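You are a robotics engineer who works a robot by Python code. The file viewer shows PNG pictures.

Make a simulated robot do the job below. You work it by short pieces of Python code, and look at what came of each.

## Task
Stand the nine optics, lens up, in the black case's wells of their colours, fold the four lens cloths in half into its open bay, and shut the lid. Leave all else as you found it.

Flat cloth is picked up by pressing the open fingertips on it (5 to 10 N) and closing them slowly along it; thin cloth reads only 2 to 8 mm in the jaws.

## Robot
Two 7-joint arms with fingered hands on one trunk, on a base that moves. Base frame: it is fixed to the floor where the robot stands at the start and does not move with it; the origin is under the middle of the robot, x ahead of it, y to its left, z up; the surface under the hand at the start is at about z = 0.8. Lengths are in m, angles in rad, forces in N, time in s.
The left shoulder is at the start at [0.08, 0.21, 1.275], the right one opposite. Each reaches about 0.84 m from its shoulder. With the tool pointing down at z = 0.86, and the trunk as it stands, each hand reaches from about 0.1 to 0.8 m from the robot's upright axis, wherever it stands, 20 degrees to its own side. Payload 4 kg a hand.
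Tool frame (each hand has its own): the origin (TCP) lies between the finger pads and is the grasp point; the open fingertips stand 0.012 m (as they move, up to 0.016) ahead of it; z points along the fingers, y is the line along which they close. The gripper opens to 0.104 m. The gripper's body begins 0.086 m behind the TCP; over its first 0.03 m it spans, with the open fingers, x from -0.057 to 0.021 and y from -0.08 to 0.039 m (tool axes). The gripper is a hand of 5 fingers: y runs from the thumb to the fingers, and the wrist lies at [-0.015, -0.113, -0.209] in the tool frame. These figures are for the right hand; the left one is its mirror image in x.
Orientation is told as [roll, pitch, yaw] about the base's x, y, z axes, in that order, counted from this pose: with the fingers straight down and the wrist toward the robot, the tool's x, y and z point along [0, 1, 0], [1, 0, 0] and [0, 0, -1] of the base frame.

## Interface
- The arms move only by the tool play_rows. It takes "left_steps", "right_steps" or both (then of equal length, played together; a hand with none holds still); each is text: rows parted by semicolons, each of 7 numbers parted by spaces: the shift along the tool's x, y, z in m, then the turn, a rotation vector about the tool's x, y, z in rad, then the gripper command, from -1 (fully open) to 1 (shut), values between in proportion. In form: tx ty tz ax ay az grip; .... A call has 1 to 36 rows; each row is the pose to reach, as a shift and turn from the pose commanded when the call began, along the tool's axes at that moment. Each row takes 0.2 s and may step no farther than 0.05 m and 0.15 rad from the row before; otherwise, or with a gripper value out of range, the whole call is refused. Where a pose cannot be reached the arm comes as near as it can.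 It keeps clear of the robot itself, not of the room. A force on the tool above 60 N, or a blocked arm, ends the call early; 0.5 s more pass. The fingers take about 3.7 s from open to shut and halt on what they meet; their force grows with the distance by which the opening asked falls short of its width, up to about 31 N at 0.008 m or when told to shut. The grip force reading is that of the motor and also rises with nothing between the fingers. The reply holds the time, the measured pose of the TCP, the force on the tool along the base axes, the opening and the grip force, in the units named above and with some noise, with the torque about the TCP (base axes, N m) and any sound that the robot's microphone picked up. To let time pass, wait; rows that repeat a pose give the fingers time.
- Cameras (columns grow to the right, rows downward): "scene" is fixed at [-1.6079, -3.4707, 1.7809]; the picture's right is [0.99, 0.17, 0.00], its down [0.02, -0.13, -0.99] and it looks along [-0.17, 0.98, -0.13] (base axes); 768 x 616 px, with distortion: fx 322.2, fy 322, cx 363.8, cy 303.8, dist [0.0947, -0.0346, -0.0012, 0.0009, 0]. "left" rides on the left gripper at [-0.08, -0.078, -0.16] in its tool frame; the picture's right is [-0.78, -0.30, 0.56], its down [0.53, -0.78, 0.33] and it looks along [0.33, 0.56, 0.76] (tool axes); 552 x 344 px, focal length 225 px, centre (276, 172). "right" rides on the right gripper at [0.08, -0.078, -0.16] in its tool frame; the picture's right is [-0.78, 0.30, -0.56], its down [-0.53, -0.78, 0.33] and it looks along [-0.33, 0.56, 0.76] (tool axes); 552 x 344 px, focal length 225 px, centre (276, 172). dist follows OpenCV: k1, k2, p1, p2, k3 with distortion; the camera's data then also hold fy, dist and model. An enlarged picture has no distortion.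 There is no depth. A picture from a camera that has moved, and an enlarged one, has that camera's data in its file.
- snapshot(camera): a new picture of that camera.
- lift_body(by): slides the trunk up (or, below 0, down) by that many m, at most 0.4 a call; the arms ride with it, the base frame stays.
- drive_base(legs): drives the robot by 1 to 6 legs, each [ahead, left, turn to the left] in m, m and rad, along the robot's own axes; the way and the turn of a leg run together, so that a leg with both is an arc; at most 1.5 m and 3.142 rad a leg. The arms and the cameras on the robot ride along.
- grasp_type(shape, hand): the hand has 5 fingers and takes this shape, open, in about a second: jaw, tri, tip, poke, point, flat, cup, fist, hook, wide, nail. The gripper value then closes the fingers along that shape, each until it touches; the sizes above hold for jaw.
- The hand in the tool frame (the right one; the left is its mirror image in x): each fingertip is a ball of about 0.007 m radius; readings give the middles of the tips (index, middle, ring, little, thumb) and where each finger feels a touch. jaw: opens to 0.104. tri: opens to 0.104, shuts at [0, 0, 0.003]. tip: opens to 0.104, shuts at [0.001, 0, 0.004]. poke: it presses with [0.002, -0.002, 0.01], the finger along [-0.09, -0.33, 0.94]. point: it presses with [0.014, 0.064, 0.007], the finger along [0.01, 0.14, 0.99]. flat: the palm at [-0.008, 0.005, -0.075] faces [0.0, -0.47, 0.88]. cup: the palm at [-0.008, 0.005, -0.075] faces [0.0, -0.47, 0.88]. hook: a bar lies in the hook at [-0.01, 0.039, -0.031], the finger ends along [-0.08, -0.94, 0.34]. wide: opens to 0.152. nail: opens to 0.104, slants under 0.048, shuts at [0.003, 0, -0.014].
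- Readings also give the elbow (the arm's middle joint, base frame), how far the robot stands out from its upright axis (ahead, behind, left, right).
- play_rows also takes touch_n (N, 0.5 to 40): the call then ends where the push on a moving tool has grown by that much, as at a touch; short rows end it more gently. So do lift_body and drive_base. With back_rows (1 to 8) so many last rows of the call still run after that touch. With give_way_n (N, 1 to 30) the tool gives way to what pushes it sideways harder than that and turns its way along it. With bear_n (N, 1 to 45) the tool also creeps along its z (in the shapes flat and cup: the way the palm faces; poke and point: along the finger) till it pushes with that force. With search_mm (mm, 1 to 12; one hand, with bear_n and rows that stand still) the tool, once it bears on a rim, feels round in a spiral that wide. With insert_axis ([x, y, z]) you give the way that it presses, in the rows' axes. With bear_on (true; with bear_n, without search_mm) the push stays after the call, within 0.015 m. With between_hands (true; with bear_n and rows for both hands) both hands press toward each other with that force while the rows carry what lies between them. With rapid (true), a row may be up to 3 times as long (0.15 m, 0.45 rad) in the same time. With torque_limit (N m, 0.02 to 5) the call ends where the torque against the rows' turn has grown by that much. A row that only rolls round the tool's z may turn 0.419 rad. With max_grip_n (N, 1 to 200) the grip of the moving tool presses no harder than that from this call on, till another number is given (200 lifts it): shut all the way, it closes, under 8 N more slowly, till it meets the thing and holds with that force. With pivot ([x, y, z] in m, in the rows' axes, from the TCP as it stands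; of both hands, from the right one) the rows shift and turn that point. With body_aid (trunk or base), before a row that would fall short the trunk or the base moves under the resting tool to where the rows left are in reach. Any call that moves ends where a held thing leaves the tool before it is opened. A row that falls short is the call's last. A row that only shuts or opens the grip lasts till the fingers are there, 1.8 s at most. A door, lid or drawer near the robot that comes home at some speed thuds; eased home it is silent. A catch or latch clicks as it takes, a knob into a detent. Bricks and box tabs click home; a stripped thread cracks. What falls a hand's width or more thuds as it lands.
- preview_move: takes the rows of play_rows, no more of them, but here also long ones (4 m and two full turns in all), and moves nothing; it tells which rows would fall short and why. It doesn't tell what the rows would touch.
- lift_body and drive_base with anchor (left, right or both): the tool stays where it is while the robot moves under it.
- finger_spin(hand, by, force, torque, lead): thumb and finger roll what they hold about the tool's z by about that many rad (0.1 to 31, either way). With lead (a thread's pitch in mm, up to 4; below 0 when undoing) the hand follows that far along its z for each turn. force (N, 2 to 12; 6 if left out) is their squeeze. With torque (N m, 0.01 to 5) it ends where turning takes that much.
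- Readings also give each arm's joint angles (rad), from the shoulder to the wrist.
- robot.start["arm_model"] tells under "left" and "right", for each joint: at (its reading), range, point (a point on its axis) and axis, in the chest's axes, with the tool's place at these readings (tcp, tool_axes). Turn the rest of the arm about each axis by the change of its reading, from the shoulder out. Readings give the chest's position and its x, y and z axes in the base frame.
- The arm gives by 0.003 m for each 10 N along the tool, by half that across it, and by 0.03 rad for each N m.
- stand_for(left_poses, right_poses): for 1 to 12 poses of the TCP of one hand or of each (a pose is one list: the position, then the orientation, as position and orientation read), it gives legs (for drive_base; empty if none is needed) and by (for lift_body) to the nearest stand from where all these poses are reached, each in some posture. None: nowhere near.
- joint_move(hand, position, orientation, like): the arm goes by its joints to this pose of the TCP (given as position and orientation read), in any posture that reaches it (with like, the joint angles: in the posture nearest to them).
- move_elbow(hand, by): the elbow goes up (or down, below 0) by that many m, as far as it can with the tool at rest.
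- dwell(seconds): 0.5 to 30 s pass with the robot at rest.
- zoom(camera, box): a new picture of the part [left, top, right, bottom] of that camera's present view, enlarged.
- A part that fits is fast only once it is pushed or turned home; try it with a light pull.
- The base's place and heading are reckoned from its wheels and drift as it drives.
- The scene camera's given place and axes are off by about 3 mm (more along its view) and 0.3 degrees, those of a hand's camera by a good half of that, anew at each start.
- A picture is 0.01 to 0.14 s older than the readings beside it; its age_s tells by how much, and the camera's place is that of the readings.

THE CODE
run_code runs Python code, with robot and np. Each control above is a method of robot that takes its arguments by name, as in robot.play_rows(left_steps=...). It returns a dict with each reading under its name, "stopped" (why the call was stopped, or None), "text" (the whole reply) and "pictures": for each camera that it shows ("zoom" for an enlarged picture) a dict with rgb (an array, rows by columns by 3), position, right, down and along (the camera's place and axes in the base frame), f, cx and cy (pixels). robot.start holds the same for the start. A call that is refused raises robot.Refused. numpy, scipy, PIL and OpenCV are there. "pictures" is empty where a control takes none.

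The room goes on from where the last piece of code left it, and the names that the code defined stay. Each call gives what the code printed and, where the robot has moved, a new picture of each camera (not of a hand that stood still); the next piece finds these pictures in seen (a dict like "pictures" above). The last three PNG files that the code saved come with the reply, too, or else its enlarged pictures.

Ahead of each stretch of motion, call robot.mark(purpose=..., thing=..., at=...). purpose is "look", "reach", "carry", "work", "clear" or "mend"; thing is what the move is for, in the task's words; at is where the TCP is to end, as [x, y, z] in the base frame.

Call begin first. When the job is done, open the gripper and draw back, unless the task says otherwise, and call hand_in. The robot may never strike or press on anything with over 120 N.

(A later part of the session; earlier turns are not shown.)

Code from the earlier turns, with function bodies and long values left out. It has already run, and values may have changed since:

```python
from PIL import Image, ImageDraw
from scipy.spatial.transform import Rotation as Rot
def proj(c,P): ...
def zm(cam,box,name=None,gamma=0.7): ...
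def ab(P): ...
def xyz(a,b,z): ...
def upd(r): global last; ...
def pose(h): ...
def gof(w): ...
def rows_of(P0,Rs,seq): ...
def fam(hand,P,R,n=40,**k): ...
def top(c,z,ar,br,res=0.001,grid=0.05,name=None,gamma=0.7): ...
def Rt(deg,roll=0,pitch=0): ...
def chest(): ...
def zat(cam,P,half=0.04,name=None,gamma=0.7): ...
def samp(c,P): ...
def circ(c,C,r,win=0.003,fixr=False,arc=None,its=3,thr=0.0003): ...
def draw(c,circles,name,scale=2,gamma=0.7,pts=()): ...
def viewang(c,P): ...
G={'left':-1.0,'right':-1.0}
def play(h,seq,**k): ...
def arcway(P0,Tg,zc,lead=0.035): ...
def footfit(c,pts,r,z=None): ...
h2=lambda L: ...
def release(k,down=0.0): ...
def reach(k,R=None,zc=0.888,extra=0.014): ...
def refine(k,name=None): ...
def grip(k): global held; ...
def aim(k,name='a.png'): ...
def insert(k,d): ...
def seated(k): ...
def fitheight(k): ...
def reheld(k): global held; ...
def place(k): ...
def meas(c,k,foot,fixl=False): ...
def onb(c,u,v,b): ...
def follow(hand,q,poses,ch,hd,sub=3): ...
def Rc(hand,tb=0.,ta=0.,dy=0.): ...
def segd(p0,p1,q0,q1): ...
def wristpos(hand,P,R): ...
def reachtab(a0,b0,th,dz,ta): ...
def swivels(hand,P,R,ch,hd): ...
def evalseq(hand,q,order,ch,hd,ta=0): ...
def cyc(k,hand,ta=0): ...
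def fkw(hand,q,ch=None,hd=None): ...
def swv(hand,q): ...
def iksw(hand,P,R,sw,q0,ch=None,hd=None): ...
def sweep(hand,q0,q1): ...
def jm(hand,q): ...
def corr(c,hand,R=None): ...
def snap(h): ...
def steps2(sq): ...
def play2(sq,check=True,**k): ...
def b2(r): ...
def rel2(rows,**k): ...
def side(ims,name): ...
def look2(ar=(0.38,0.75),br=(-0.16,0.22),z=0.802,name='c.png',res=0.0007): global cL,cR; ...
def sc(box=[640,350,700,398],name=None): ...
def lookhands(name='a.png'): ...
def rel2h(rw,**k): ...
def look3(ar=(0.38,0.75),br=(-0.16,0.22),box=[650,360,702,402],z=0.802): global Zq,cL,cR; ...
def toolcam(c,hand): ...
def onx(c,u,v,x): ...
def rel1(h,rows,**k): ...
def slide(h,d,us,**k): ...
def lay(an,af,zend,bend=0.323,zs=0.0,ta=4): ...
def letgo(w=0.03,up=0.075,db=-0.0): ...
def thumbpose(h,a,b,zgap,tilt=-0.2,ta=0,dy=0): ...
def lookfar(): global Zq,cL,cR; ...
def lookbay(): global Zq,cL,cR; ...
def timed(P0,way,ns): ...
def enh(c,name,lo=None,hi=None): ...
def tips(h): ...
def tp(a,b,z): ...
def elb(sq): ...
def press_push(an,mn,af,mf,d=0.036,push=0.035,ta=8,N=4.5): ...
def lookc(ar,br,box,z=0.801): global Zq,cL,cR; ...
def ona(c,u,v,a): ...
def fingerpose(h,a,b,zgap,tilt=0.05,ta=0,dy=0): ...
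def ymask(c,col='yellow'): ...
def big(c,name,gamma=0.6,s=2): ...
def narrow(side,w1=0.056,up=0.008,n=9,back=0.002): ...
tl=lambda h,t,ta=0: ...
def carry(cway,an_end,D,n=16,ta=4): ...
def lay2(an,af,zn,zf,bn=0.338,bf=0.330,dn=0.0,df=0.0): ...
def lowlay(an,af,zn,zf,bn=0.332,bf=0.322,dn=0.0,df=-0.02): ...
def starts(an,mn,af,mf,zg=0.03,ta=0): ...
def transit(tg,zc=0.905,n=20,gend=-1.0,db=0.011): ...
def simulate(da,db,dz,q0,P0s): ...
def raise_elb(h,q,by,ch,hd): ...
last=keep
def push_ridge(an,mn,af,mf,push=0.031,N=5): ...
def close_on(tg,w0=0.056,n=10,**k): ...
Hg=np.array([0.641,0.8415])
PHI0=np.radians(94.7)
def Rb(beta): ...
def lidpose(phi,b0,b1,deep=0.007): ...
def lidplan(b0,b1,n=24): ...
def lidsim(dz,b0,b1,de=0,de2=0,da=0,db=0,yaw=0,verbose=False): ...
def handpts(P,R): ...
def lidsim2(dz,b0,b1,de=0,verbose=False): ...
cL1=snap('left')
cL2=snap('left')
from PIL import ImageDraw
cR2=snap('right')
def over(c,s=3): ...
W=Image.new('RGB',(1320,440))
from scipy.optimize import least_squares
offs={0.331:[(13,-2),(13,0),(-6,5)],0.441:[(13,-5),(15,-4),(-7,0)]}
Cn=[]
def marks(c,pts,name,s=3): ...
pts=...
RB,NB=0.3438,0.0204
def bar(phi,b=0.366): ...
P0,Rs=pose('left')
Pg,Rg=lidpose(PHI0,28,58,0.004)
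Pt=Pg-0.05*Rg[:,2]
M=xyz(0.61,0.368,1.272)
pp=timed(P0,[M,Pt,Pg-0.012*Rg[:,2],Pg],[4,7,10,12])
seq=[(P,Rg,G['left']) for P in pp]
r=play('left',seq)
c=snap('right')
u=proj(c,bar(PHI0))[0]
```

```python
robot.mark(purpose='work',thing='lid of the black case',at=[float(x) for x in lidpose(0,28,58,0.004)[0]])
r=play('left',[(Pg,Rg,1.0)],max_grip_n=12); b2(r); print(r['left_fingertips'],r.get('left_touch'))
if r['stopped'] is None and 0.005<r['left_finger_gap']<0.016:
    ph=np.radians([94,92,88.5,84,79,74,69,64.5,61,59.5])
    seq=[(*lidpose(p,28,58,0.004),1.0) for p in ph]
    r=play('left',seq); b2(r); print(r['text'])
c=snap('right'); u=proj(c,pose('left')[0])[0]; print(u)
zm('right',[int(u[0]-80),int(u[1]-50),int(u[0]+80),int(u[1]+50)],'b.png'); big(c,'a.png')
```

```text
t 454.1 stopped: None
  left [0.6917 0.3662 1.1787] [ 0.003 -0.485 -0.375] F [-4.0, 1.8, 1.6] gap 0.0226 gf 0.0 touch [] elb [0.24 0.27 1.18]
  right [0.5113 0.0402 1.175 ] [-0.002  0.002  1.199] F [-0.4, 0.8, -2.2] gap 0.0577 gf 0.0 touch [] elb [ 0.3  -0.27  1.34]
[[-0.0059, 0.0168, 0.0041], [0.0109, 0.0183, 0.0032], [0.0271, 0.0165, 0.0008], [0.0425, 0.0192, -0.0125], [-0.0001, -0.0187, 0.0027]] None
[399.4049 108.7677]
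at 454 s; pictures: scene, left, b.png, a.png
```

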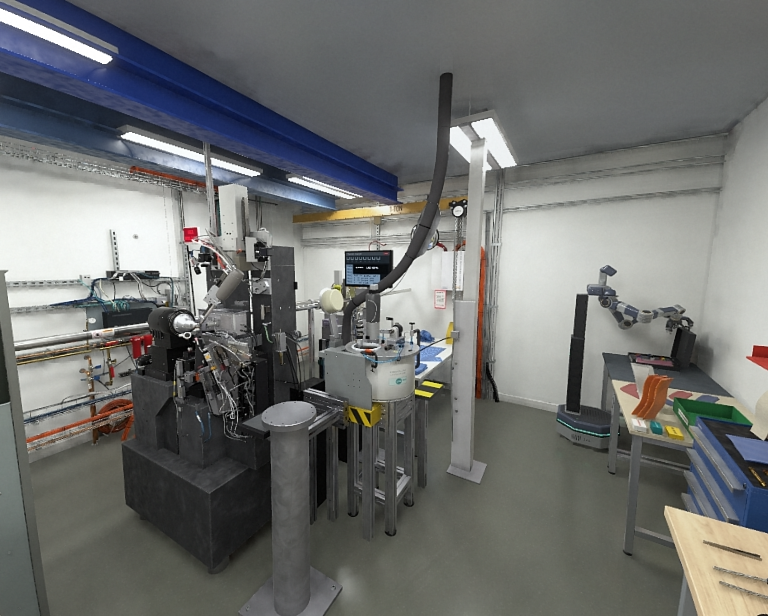

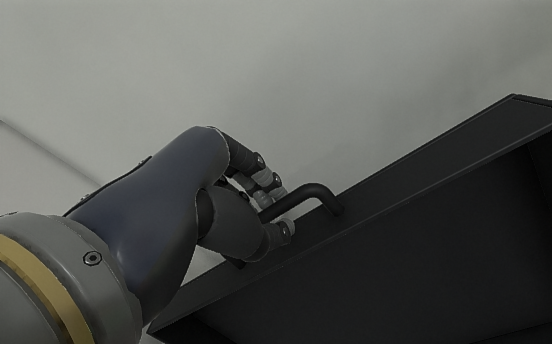

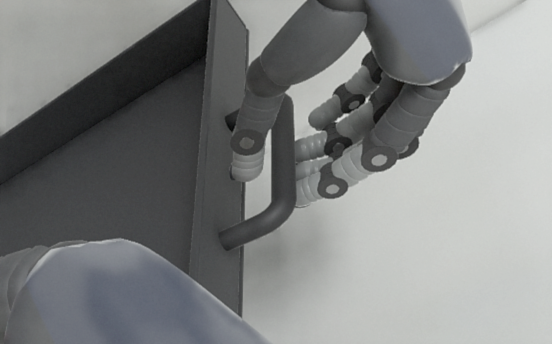

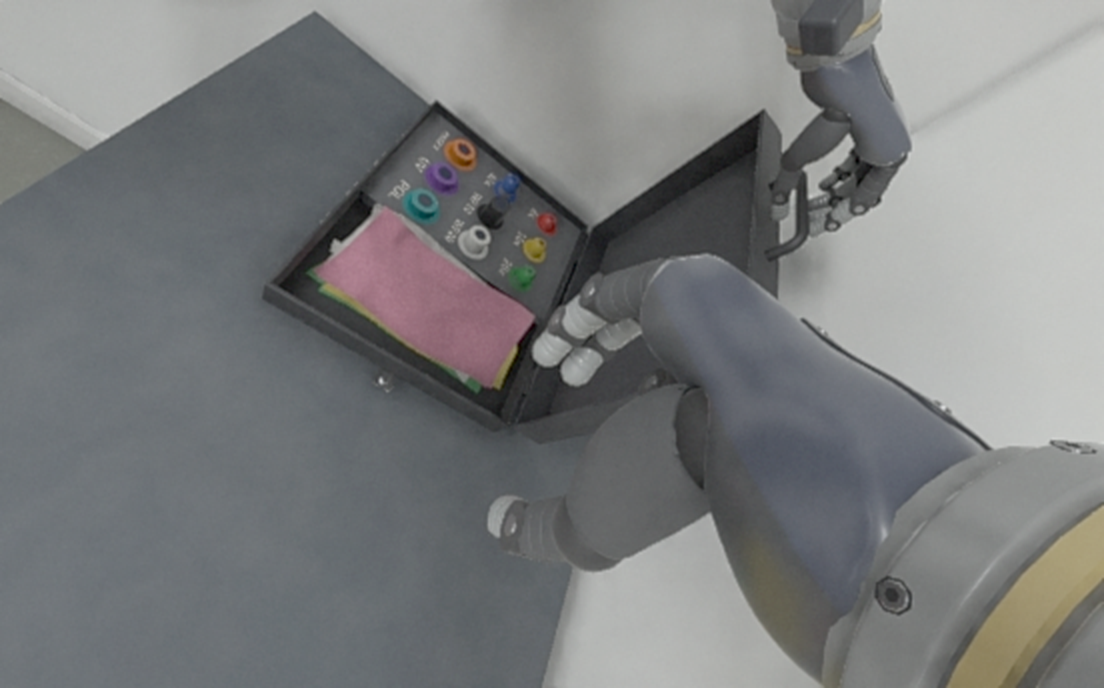

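```python
r=upd(robot.play_rows(left_steps='0 0 0 0 0 0 1; 0 0 0 0 0 0 1',max_grip_n=12)); G['left']=1.0; b2(r); print(r['left_fingertips'],r.get('left_touch'))
if r['stopped'] is None and 0.005<r['left_finger_gap']<0.016:
    ph=np.radians([94,92,88.5,84,79,74,69,64.5,61,59.5])
    seq=[(*lidpose(p,28,58,0.004),1.0) for p in ph]
    r=play('left',seq); b2(r); print(r['text'])
c=snap('right'); u=proj(c,pose('left')[0])[0]; print(u)
zm('right',[int(u[0]-80),int(max(0,u[1]-50)),int(u[0]+80),int(max(0,u[1]-50)+100)],'b.png'); big(c,'a.png')
```

```text
t 455.4 stopped: None
  left [0.6916 0.366  1.1794] [ 0.007 -0.485 -0.379] F [-2.27, 1.04, 2.08] gap 0.0008 gf 11.8 touch [1, 1, None, 1, 1] elb [0.24 0.27 1.18]
  right [0.5111 0.0401 1.1751] [-0.002  0.002  1.201] F [-0.61, 0.56, -2.01] gap 0.0577 gf 0.1 touch [] elb [ 0.3  -0.27  1.34]
[[-0.0062, 0.0043, 0.0049], [0.0104, 0.0057, 0.0027], [0.0271, 0.0089, 0.0], [0.0433, 0.0043, -0.0116], [0.0001, -0.0131, 0.0027]] [[-0.0067, 0.0022, -0.0032], [0.0115, 0.001, -0.0014], None, [0.043, 0.0008, -0.009], [0.0004, -0.0093, -0.0018]]
[399.7846 108.6765]
at 455 s; pictures: scene, left, b.png, a.png
```

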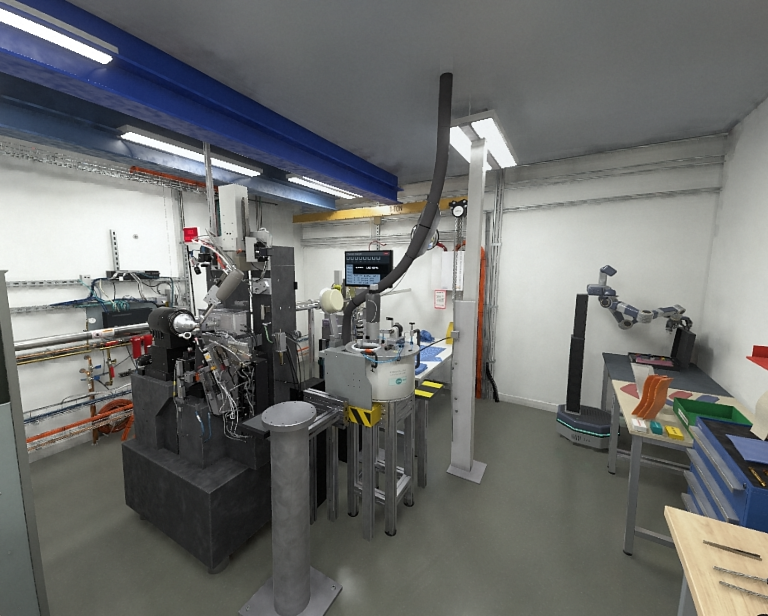

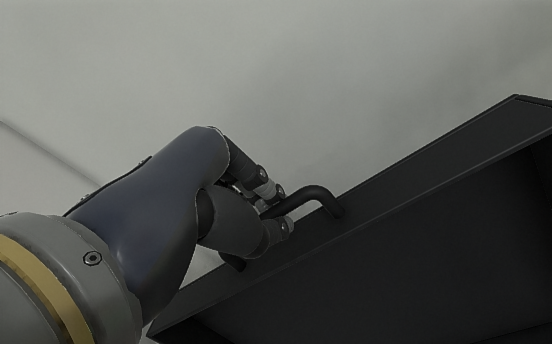

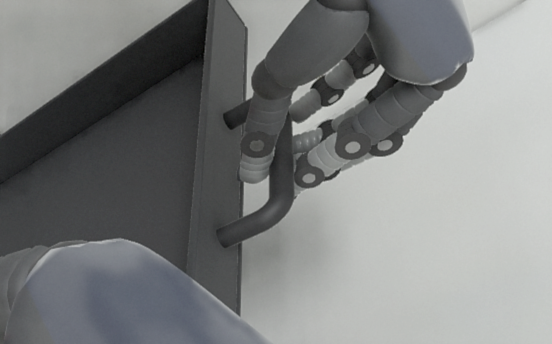

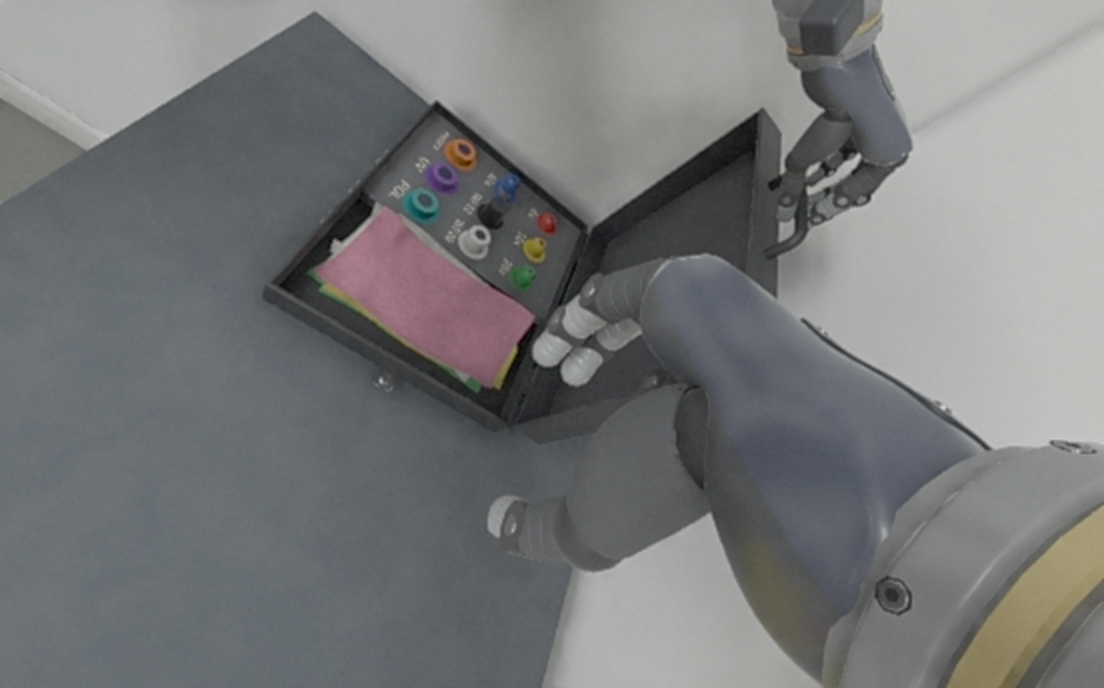

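```python
PH1=np.radians(94.0)
def lp(phi,b0=28,b1=58,off=(0,0.004,0.006)):
    R=Rb(b0+(b1-b0)*(1-phi/PH1)); return bar(phi)+R@np.array(off),R
print(ab(lp(PH1)[0]),ab(pose('left')[0]))
ph=np.radians([93,90.5,87,82.5,77.5,72.5,67.5,62.5,58.5,56,55])
seq=[(*lp(p),1.0) for p in ph]
robot.mark(purpose='work',thing='lid of the black case',at=[float(x) for x in lp(0)[0]])
r=play('left',seq); b2(r); print(r['text'])
c=snap('right'); big(c,'a.png')
```

```text
[0.6917 0.366  1.1796] [0.6916 0.366  1.1794]
t 458.1 stopped: None
  left [0.4662 0.3658 1.133 ] [ 0.009 -0.712 -0.379] F [-4.7, -0.4, 4.7] gap 0.0012 gf 12.1 touch [1, 1, None, 1, 1] elb [-0.05  0.39  1.16]
  right [0.5108 0.0403 1.1752] [-0.002  0.002  1.201] F [-2.1, 0.2, -2.4] gap 0.0577 gf 0.1 touch [] elb [ 0.3  -0.27  1.34]
t: 458.1
left_position: [0.5681, 0.1685, 1.133]
left_orientation: [0.009, -0.712, -0.379]
left_ft_force: [-4.7, -0.4, 4.7]
left_torque: [0.43, 0.1, 0.38]
left_finger_gap: 0.0012
left_grasp_force: 12.1
left_shape: jaw
left_fingertips: [[-0.0068, 0.0025, 0.0049], [0.01, 0.0032, 0.002], [0.0271, 0.0069, -0.0008], [0.0427, 0.0053, -0.0127], [-0.0005, -0.0118, 0.0028]]
left_touch: [[-0.0072, 0.0012, -0.0048], [0.01, -0.001, -0.0026], -, [0.0426, 0.0015, -0.01], [0.0, -0.0097, -0.0049]]
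left_joint angles: [-0.41, -0.429, 0.464, 2.107, 0.133, -0.358, 0.051]
left_elbow: [0.094, 0.38, 1.155]
right_position: [0.4898, -0.1506, 1.1752]
right_orientation: [-0.002, 0.002, 1.201]
right_ft_force: [-2.1, 0.2, -2.4]
right_torque: [0.08, -0.19, -0.25]
right_finger_gap: 0.0577
right_grasp_force: 0.1
right_shape: tri
right_fingertips: [[0.0091, 0.0369, 0.0045], [-0.0075, 0.037, 0.004], [-0.0252, -0.0069, -0.0549], [-0.0365, -0.0082, -0.0626], [-0.0001, -0.0381, 0.004]]
right_joint angles: [0.623, 1.302, -1.346, 1.33, 1.77, -1.328, -0.958]
right_elbow: [0.181, -0.357, 1.336]
left joints allow a turn about the tool's z of: [0.698, -1.92]
trunk travel left (down, up): [-0.795, 0.045]
robot x, y, heading: [0.0467, 0.1209, -0.385]
stands out: [0.58, 0.27, 0.31, 0.47]
chest position: [0.0489, 0.1199, 1.4198]
chest axes: [[0.9276, -0.3735, -0.0014], [0.3735, 0.9276, 0.0004], [0.0012, -0.0009, 1.0]]
stops so far: 1, the hardest at 81 N
at 458 s; pictures: scene, left, a.png
```

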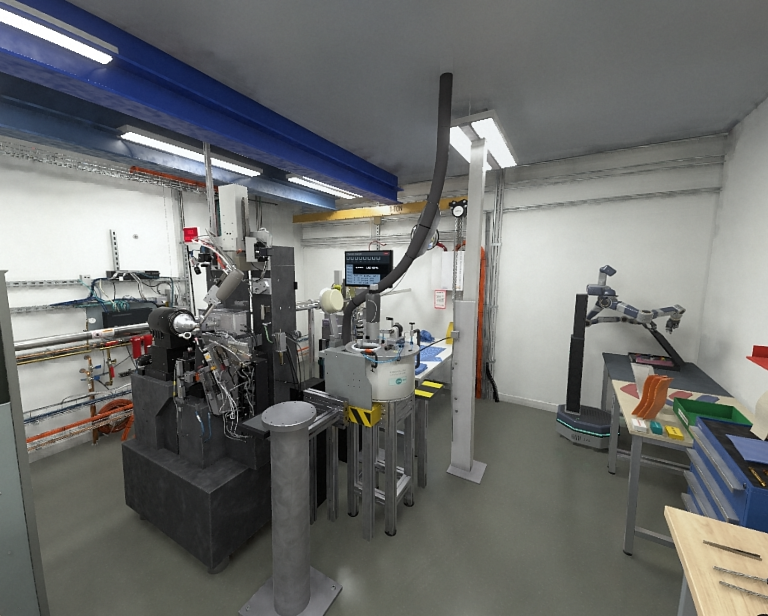

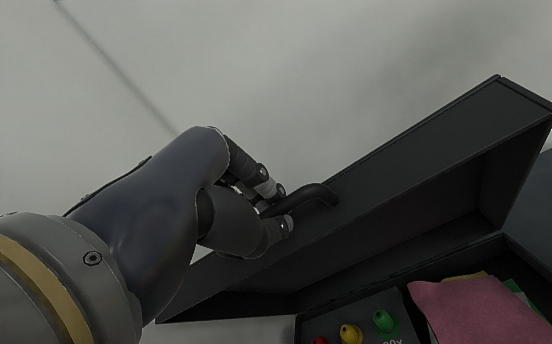

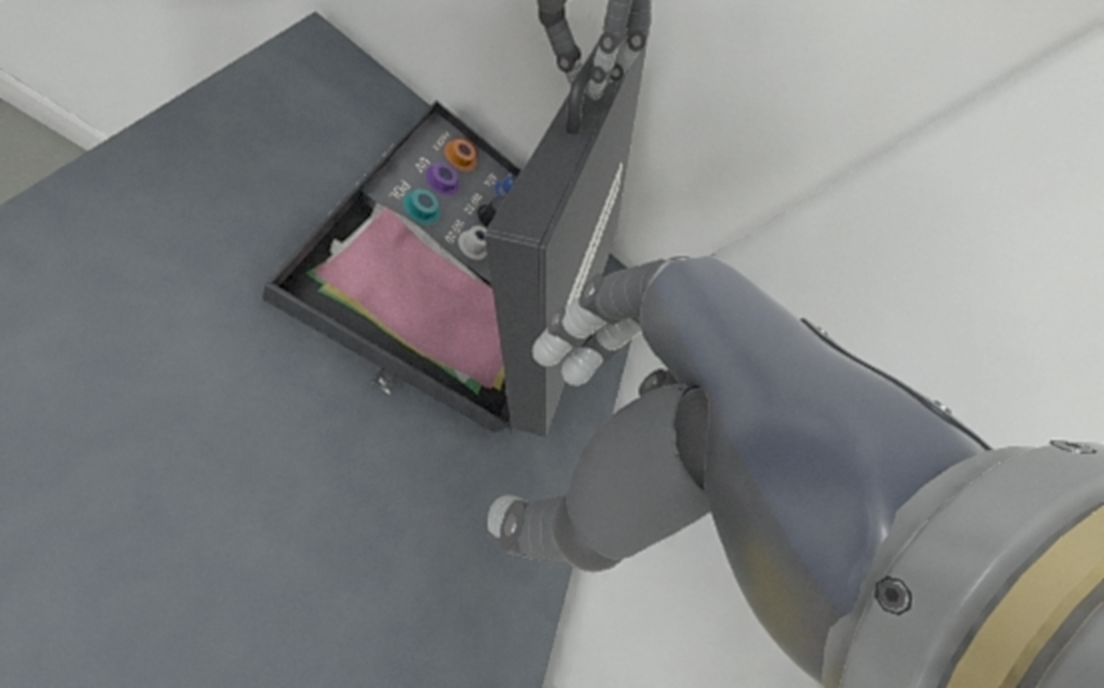

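```python
ph=np.radians([53.5,50.5,46.5,42,37.5,33,28.5,24,19.5,15.5,12,9,7,5.7,5])
seq=[(*lp(p,off=(0,0.004,0.007)),1.0) for p in ph]
ch,hd=chest(); o=follow('left',np.array(last['left_joint angles']),[(P,R) for P,R,g in seq],ch,hd)
print(np.array([ab(x[2][3]) for x in o])[::2].round(2).tolist(), ab(o[-1][2][5]).round(3))
pv=robot.preview_move(left_steps=rows_of(*pose('left'),seq))['text']; print(pv)
if 'every row is in reach' in pv:
    r=play('left',seq); b2(r); print(r['text'])
c=snap('right'); big(c,'a.png'); big(snap('left'),'b.png',gamma=0.5); c=sc([622,335,692,391],'c.png')
```

```text
[[-0.06, 0.39, 1.16], [-0.1, 0.39, 1.18], [-0.13, 0.38, 1.21], [-0.14, 0.38, 1.22], [-0.13, 0.37, 1.21], [-0.11, 0.37, 1.19], [-0.09, 0.37, 1.18], [-0.08, 0.37, 1.17]] [0.071 0.381 0.913]
every row is in reach
left fingertips at the last pose, as now bent (base frame): [[0.423, 0.216, 0.89], [0.428, 0.232, 0.891], [0.434, 0.248, 0.896], [0.43, 0.267, 0.9], [0.417, 0.226, 0.878]]
t 461.6 stopped: None
  left [0.3086 0.3644 0.8893] [-0.014 -0.979 -0.374] F [-3.1, 2.1, -0.7] gap 0.0 gf 12.2 touch [1, None, None, 1, 1] elb [-0.08  0.37  1.17]
  right [0.5114 0.0411 1.1751] [-0.002  0.002  1.201] F [-1.5, -0.6, -2.9] gap 0.0577 gf 0.0 touch [] elb [ 0.3  -0.27  1.34]
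t: 461.6
left_position: [0.4211, 0.2252, 0.8893]
left_orientation: [-0.014, -0.979, -0.374]
left_ft_force: [-3.1, 2.1, -0.7]
left_torque: [0.2, 0.07, 0.59]
left_finger_gap: 0.0
left_grasp_force: 12.2
left_shape: jaw
left_fingertips: [[-0.0054, 0.0, 0.003], [0.0108, 0.0019, 0.002], [0.0271, 0.0069, -0.0008], [0.0444, 0.0025, -0.012], [0.0008, -0.0121, 0.0032]]
left_touch: [[-0.0072, 0.0004, -0.0127], -, -, [0.0433, -0.0005, -0.0116], [-0.0003, -0.0116, -0.0094]]
left_joint angles: [-0.171, -0.52, 0.164, 0.983, 0.033, 1.157, 0.073]
left_elbow: [0.057, 0.371, 1.17]
right_position: [0.4906, -0.15, 1.1751]
right_orientation: [-0.002, 0.002, 1.201]
right_ft_force: [-1.5, -0.6, -2.9]
right_torque: [0.32, -0.23, -0.15]
right_finger_gap: 0.0577
right_grasp_force: 0.0
right_shape: tri
right_fingertips: [[0.0091, 0.0369, 0.0045], [-0.0075, 0.037, 0.004], [-0.0252, -0.0069, -0.0549], [-0.0365, -0.0082, -0.0626], [-0.0001, -0.0381, 0.004]]
right_joint angles: [0.623, 1.3, -1.346, 1.33, 1.77, -1.328, -0.958]
right_elbow: [0.181, -0.357, 1.336]
left joints allow a turn about the tool's z of: [2.443, -1.396]
trunk travel left (down, up): [-0.795, 0.045]
robot x, y, heading: [0.0467, 0.1209, -0.385]
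stands out: [0.58, 0.27, 0.3, 0.47]
chest position: [0.0498, 0.1207, 1.4201]
chest axes: [[0.9276, -0.3735, -0.0019], [0.3735, 0.9276, -0.0004], [0.0019, -0.0003, 1.0]]
stops so far: 1, the hardest at 81 N
at 462 s; pictures: scene, left, a.png, b.png, c.png
```

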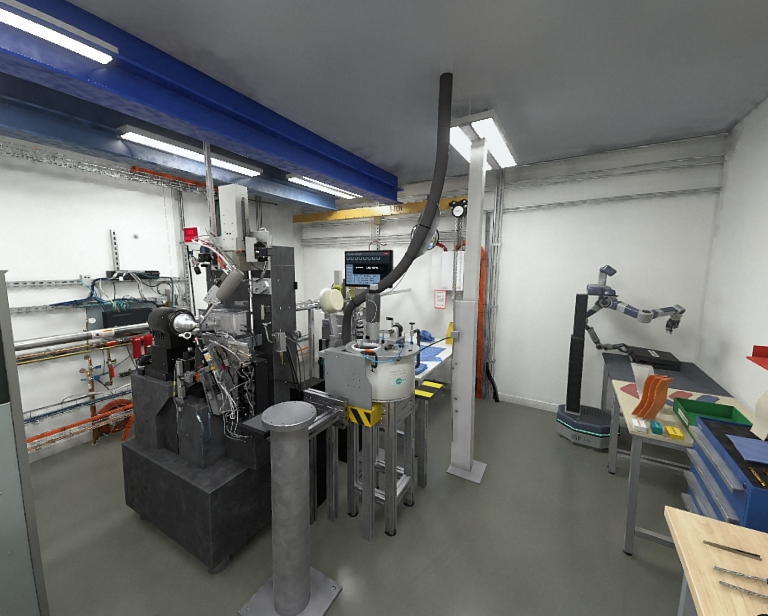

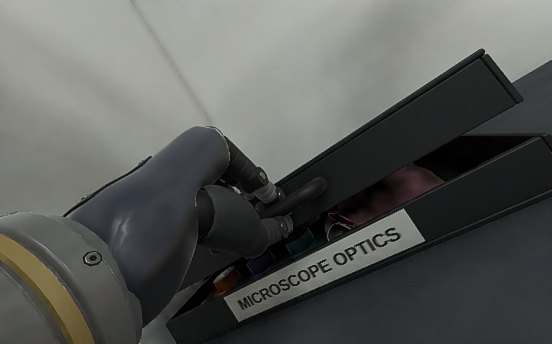

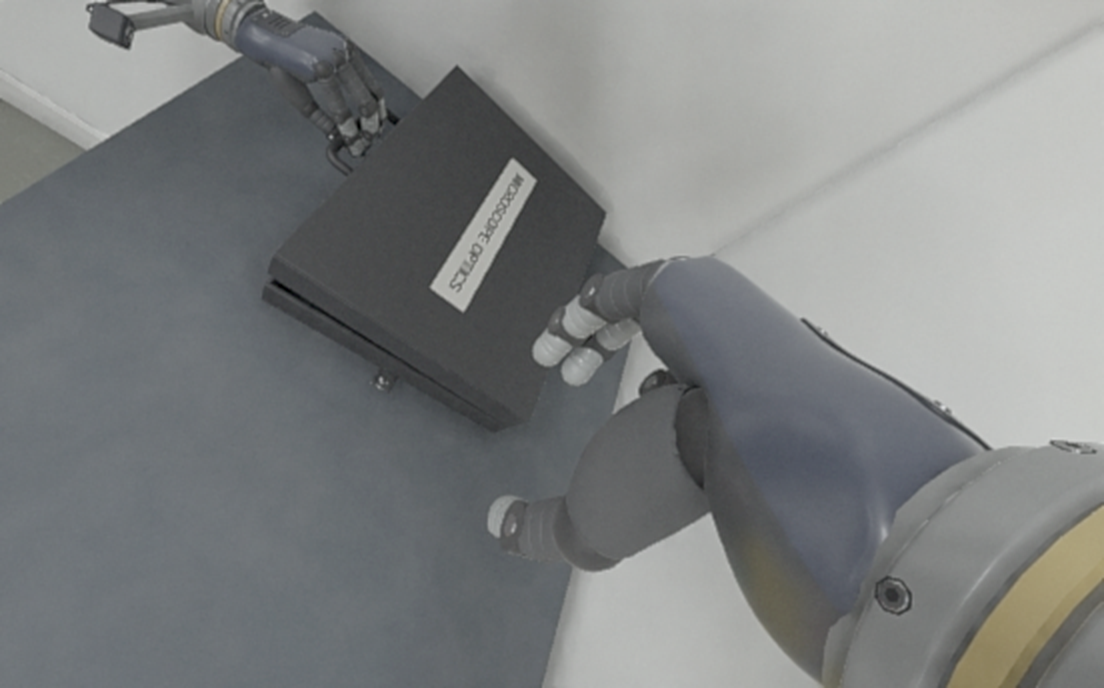

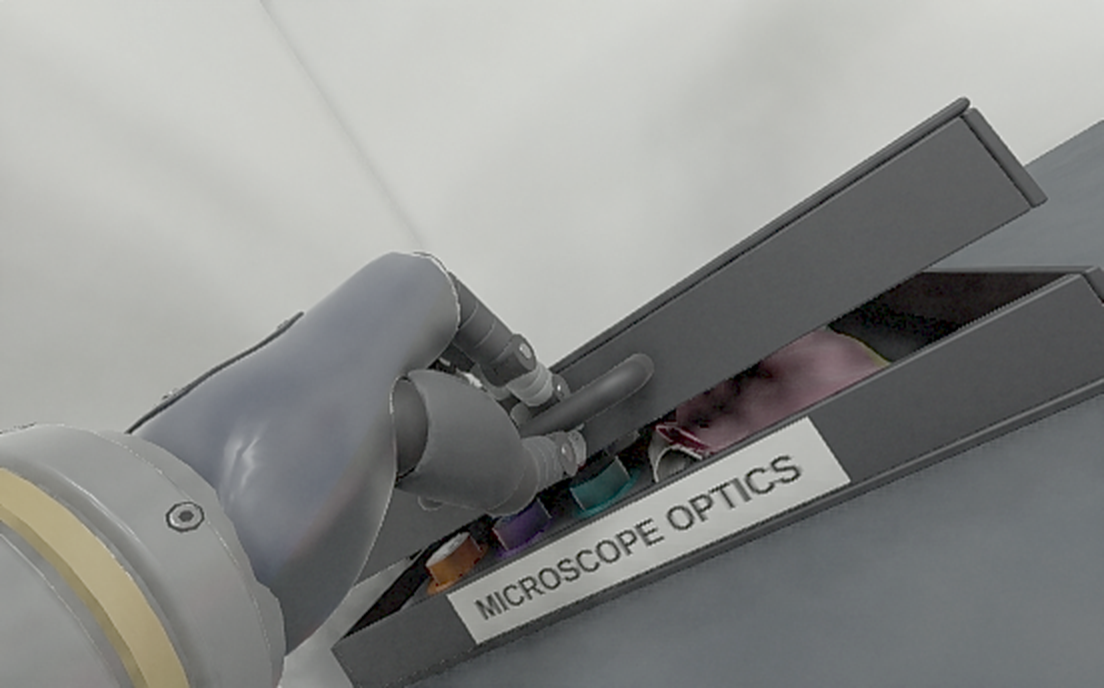

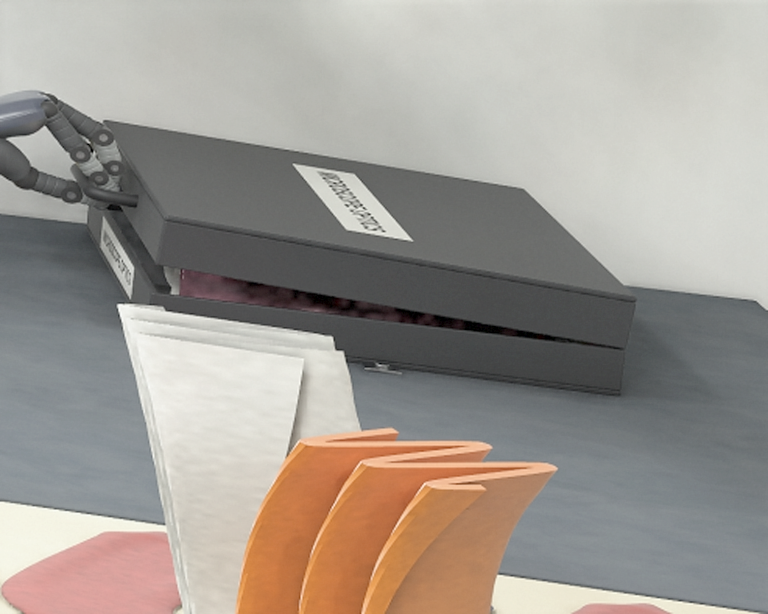

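```python
P0,Rs=pose('left'); b5=bar(np.radians(5))
ph=np.radians([4.2,3.3,2.5,1.8,1.2,0.7,0.3,0.0,-0.3,-0.6,-0.9])
seq=[(P0+bar(p)-b5,Rs,1.0) for p in ph]
robot.mark(purpose='work',thing='lid of the black case',at=[float(x) for x in seq[7][0]])
r=play('left',seq,touch_n=7); b2(r); print(r['text'])
c=snap('right'); big(c,'a.png'); big(snap('left'),'b.png',gamma=0.5); c=sc([622,335,692,391],'c.png')
```

```text
t 464.0 stopped: stopped in row 10 (left hand): the force on the tool changed by as much as was asked; the commanded pose now lies on the row's line, as far along as the tool got
  left [0.3061 0.3644 0.8623] [-0.007 -0.986 -0.382] F [1.9, 4.8, 2.7] gap 0.0 gf 11.9 touch [1, None, None, 1, 1] elb [-0.06  0.36  1.16]
  right [0.511  0.0409 1.175 ] [-0.002  0.002  1.199] F [0.7, 0.0, -1.7] gap 0.0577 gf 0.1 touch [] elb [ 0.3  -0.27  1.34]
t: 464.0
left_position: [0.4187, 0.2261, 0.8623]
left_orientation: [-0.007, -0.986, -0.382]
left_ft_force: [1.9, 4.8, 2.7]
left_torque: [0.37, 0.24, -0.48]
left_finger_gap: 0.0
left_grasp_force: 11.9
left_shape: jaw
left_fingertips: [[-0.0062, 0.0005, 0.0032], [0.0108, 0.0019, 0.002], [0.0271, 0.0069, -0.0008], [0.0421, 0.0025, -0.0115], [-0.0012, -0.0127, 0.0033]]
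left_touch: [[-0.0072, 0.0, -0.0119], -, -, [0.043, -0.0011, -0.0129], [0.0001, -0.0116, -0.0093]]
left_joint angles: [-0.192, -0.426, 0.188, 0.787, 0.021, 1.265, 0.073]
left_elbow: [0.079, 0.36, 1.155]
right_position: [0.4902, -0.1501, 1.175]
right_orientation: [-0.002, 0.002, 1.199]
right_ft_force: [0.7, 0.0, -1.7]
right_torque: [0.1, 0.06, -0.03]
right_finger_gap: 0.0577
right_grasp_force: 0.1
right_shape: tri
right_fingertips: [[0.0091, 0.0369, 0.0045], [-0.0075, 0.037, 0.004], [-0.0252, -0.0069, -0.0549], [-0.0365, -0.0082, -0.0626], [-0.0001, -0.0381, 0.004]]
right_joint angles: [0.623, 1.3, -1.346, 1.33, 1.77, -1.328, -0.958]
right_elbow: [0.181, -0.357, 1.336]
left joints allow a turn about the tool's z of: [2.269, -1.396]
trunk travel left (down, up): [-0.795, 0.045]
robot x, y, heading: [0.0467, 0.1209, -0.385]
stands out: [0.58, 0.27, 0.3, 0.47]
chest position: [0.0494, 0.1205, 1.4201]
chest axes: [[0.9276, -0.3735, -0.0016], [0.3735, 0.9276, -0.0002], [0.0016, -0.0004, 1.0]]
stops so far: 1, the hardest at 81 N
stopped in row 10 (left hand): the force on the tool changed by as much as was asked; the commanded pose now lies on the row's line, as far along as the tool got
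at 464 s; pictures: scene, left, a.png, b.png, c.png
```

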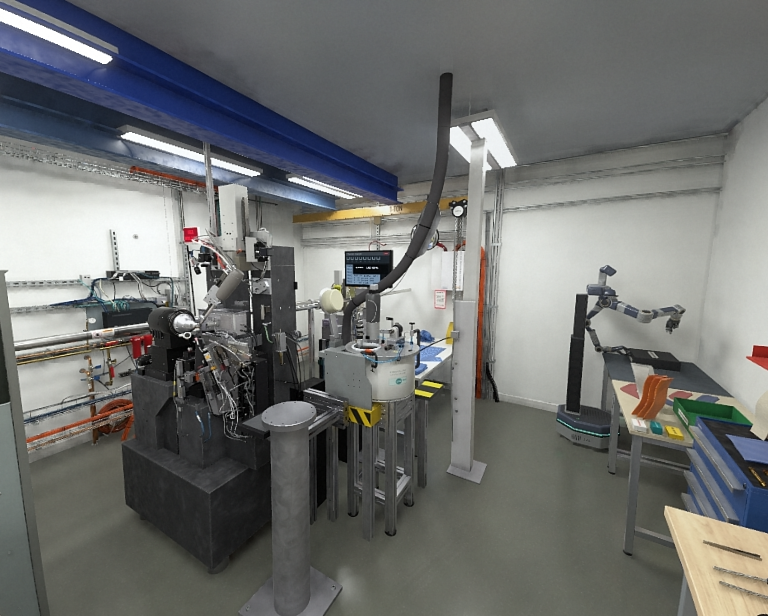

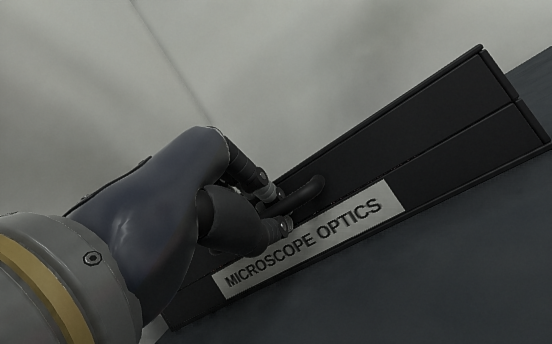

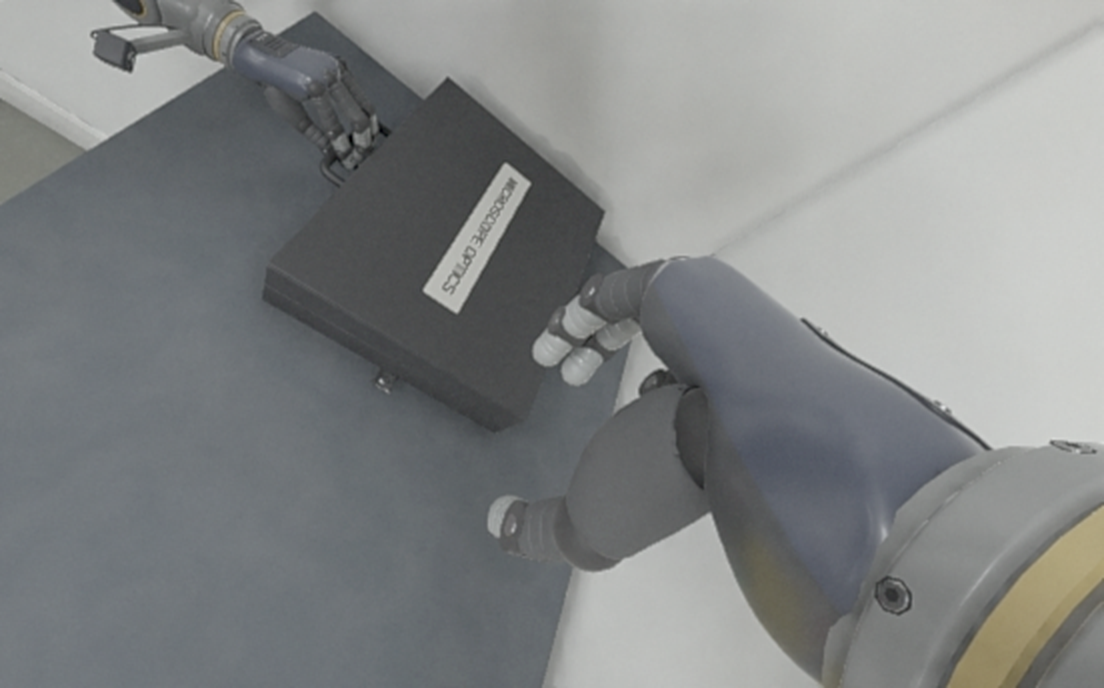

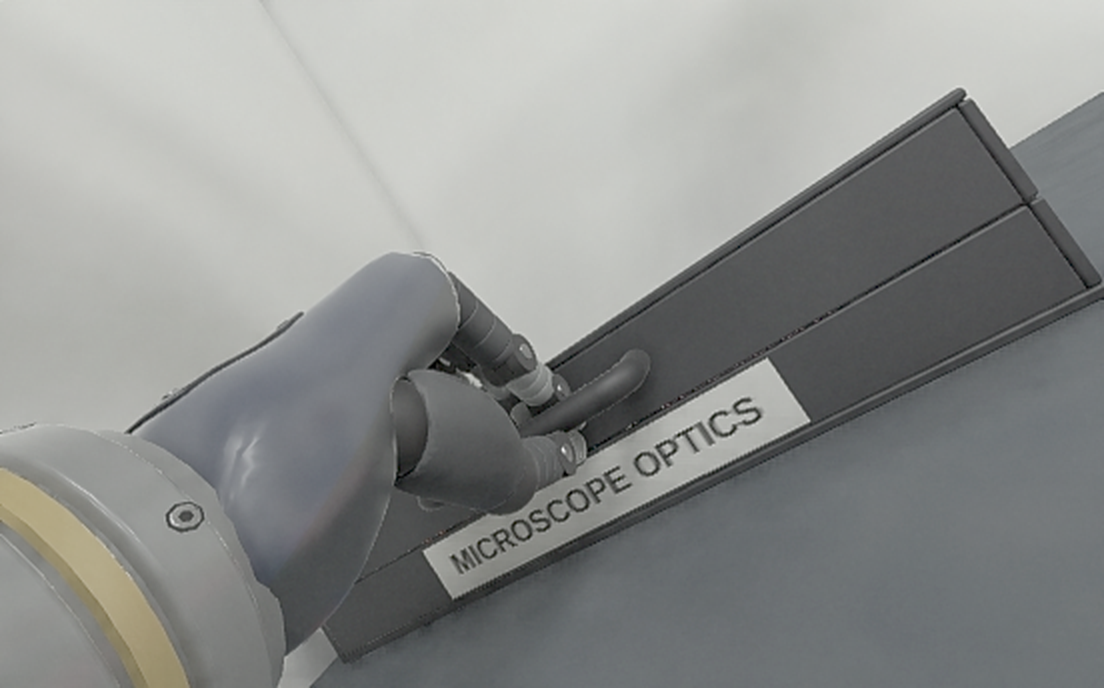

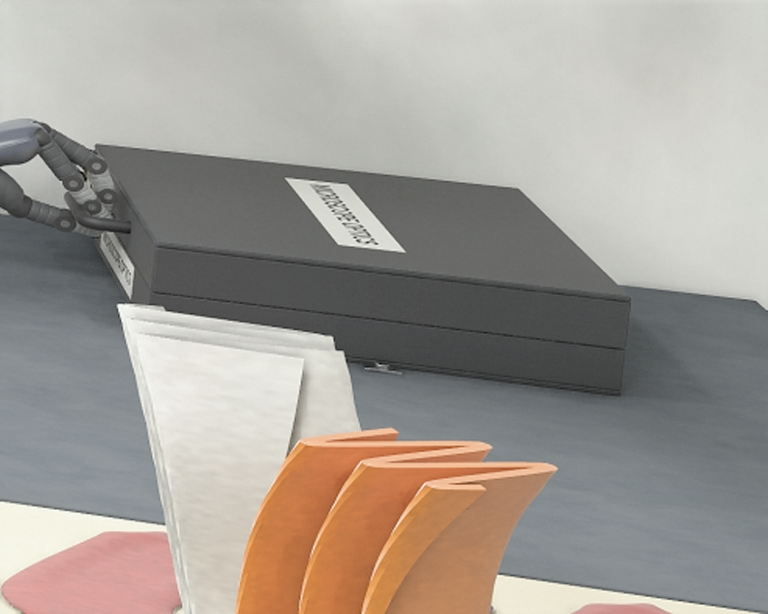

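```python
P0,Rs=pose('left'); y,z=Rs[:,1],Rs[:,2]
P1=P0-0.004*y-0.003*z
g1=gof(0.029)
seq=[(P0+(P1-P0)*u,Rs,g1) for u in (0.1,0.25,0.45,0.65,0.85,1.0)]
Pe=xyz(0.235,0.366,0.98)
robot.mark(purpose='clear',thing='lid of the black case',at=[float(x) for x in Pe])
r=play('left',seq); b2(r); print(r['left_fingertips'])
if r['stopped'] is None and r['left_finger_gap']>0.022:
    P0,Rs=pose('left')
    pp=timed(P0,[P0-0.022*z,P0-0.055*z+[0,0,0.005],Pe],[3,5,11]); n=len(pp)
    rv=Rot.from_matrix(Rb(48)@Rs.T).as_rotvec()
    seq=[(P,Rot.from_rotvec(rv*max(0,(i-3)/(n-4))).as_matrix()@Rs,g1 if i<3 else gof(0.07)) for i,P in enumerate(pp)]
    pv=robot.preview_move(left_steps=rows_of(P0,Rs,seq))['text']; print(pv)
    if 'every row is in reach' in pv:
        r=play('left',seq); b2(r); print(r['text'])
c=snap('right'); big(c,'a.png'); big(snap('left'),'b.png',gamma=0.5); c=sc([622,335,692,391],'c.png')
```

```text
t 466.7 stopped: None
  left [0.2994 0.3628 0.8605] [-0.028 -0.984 -0.354] F [0.7, 1.5, 1.5] gap 0.0293 gf 0.0 touch [1, 1, None, None, None] elb [-0.06  0.36  1.16]
  right [0.511  0.0404 1.1751] [-0.002  0.002  1.199] F [-0.6, 0.0, -1.7] gap 0.0577 gf 0.0 touch [] elb [ 0.3  -0.27  1.34]
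[[-0.0066, 0.0235, 0.0044], [0.0108, 0.0247, 0.0042], [0.0274, 0.022, -0.0002], [0.0426, 0.0241, -0.0134], [0.0001, -0.023, 0.0028]]
every row is in reach
left fingertips at the last pose, as now bent (base frame): [[0.37, 0.241, 0.994], [0.377, 0.256, 0.995], [0.379, 0.274, 0.996], [0.377, 0.291, 1.007], [0.343, 0.258, 0.961]]
t 469.3 stopped: None
  left [0.2365 0.366  0.9802] [ 0.003 -0.834 -0.379] F [-0.5, 0.2, 0.3] gap 0.071 gf 0.0 touch [] elb [-0.18  0.37  1.27]
  right [0.5109 0.0403 1.1751] [-0.002  0.002  1.199] F [0.1, 0.6, -1.1] gap 0.0577 gf 0.0 touch [] elb [ 0.3  -0.27  1.34]
t: 469.3
left_position: [0.3546, 0.2533, 0.9802]
left_orientation: [0.003, -0.834, -0.379]
left_ft_force: [-0.5, 0.2, 0.3]
left_torque: [0.02, -0.09, -0.23]
left_finger_gap: 0.071
left_grasp_force: 0.0
left_shape: jaw
left_fingertips: [[-0.006, 0.0416, 0.004], [0.0117, 0.0418, 0.0043], [0.0283, 0.0414, 0.0002], [0.0413, 0.0399, -0.0121], [0.0004, -0.0429, 0.0028]]
left_joint angles: [-0.105, -0.995, 0.119, 1.583, 0.047, 0.887, 0.072]
left_elbow: [-0.033, 0.407, 1.273]
right_position: [0.4899, -0.1506, 1.1751]
right_orientation: [-0.002, 0.002, 1.199]
right_ft_force: [0.1, 0.6, -1.1]
right_torque: [0.05, 0.1, -0.01]
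right_finger_gap: 0.0577
right_grasp_force: 0.0
right_shape: tri
right_fingertips: [[0.0091, 0.0369, 0.0045], [-0.0075, 0.037, 0.004], [-0.0252, -0.0069, -0.0549], [-0.0365, -0.0082, -0.0626], [-0.0001, -0.0381, 0.004]]
right_joint angles: [0.623, 1.3, -1.346, 1.326, 1.77, -1.328, -0.96]
right_elbow: [0.181, -0.357, 1.336]
left joints allow a turn about the tool's z of: [2.967, -0.873]
trunk travel left (down, up): [-0.795, 0.045]
robot x, y, heading: [0.0467, 0.1209, -0.385]
stands out: [0.58, 0.27, 0.3, 0.47]
chest position: [0.0486, 0.1202, 1.4201]
chest axes: [[0.9276, -0.3735, -0.0012], [0.3735, 0.9276, 0.0003], [0.001, -0.0007, 1.0]]
stops so far: 1, the hardest at 81 N
at 469 s; pictures: scene, left, a.png, b.png, c.png
```

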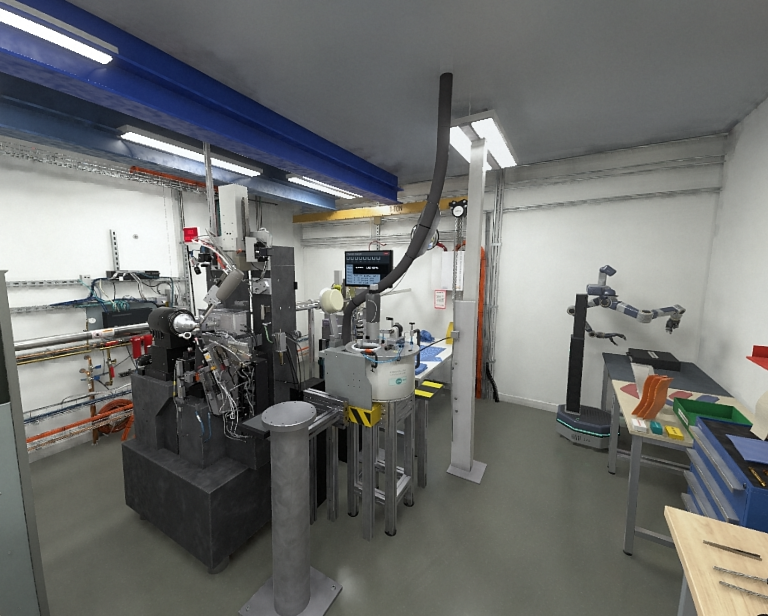

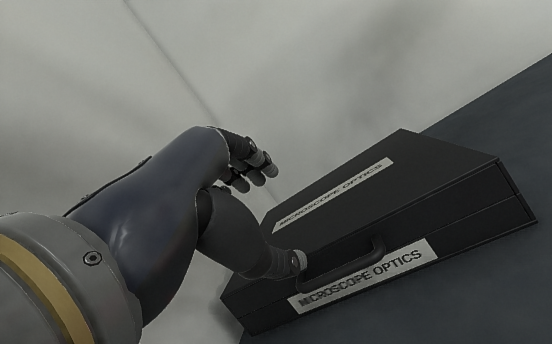

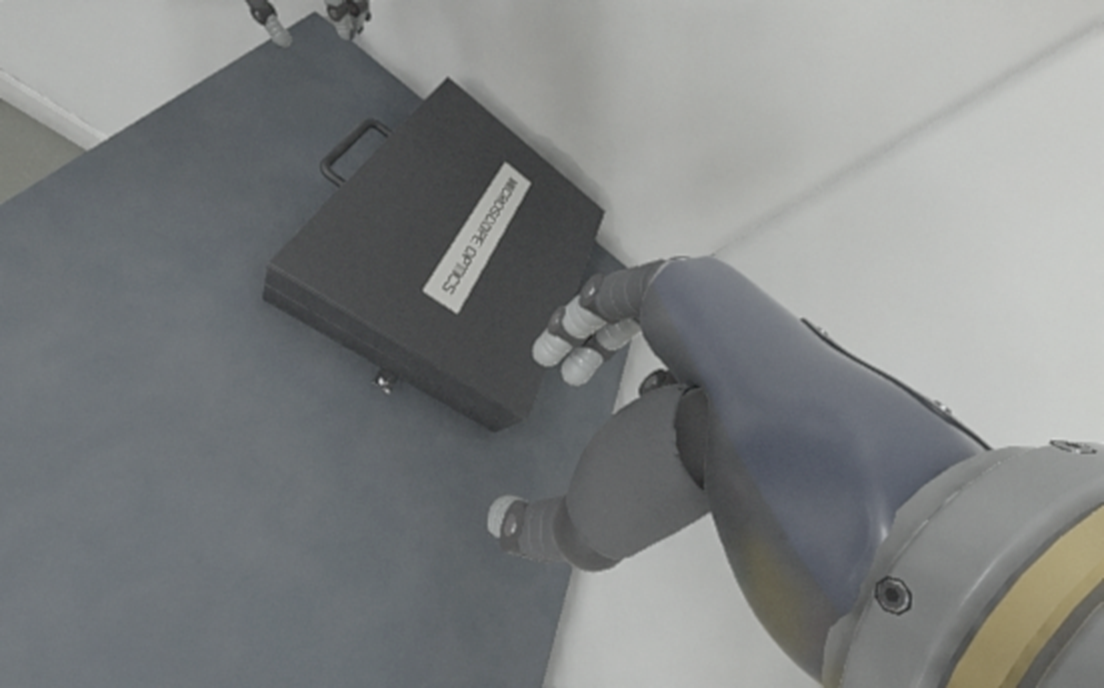

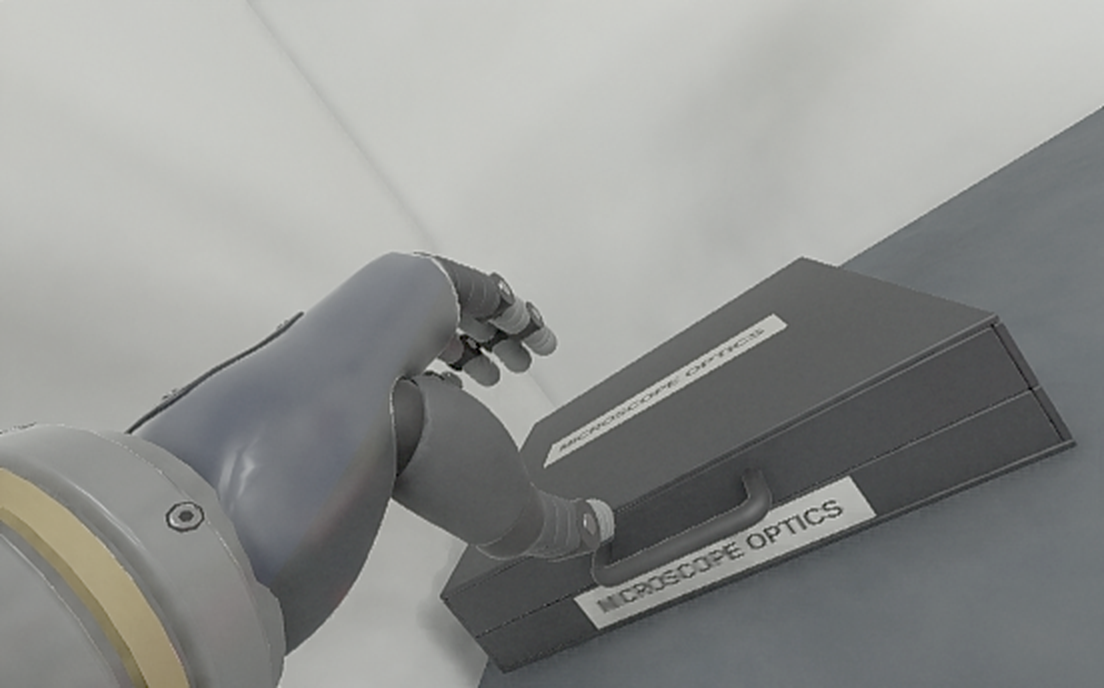

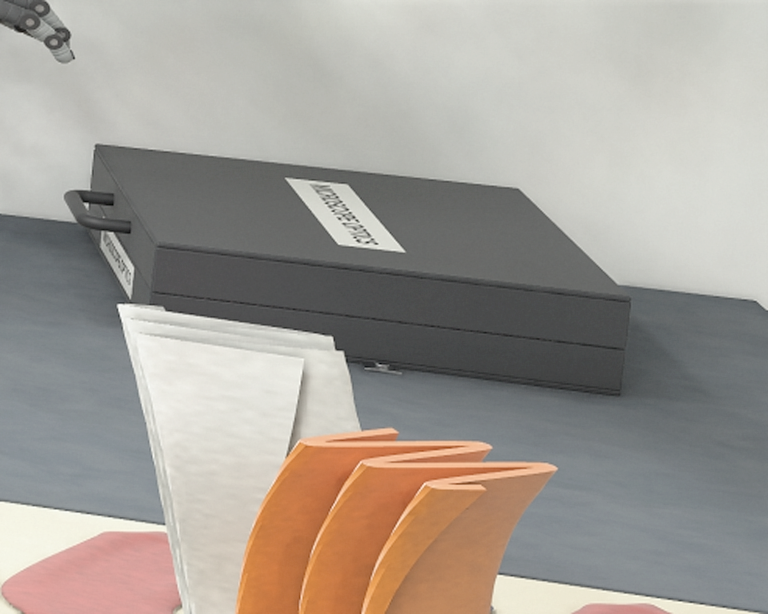

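```python
s0=robot.start['pictures']['scene']['rgb']; s1=robot.snapshot(camera='scene')['pictures']['scene']['rgb']
W=Image.new('RGB',(1400,900))
for i,s in enumerate((s0,s1)): W.paste(Image.fromarray(s[300:480,590:730]).resize((700,900),Image.LANCZOS),(700*i,0))
W.save('a.png')
c=sc([595,335,735,447],'b.png')
```

```text
at 469 s; pictures: a.png, b.png
```

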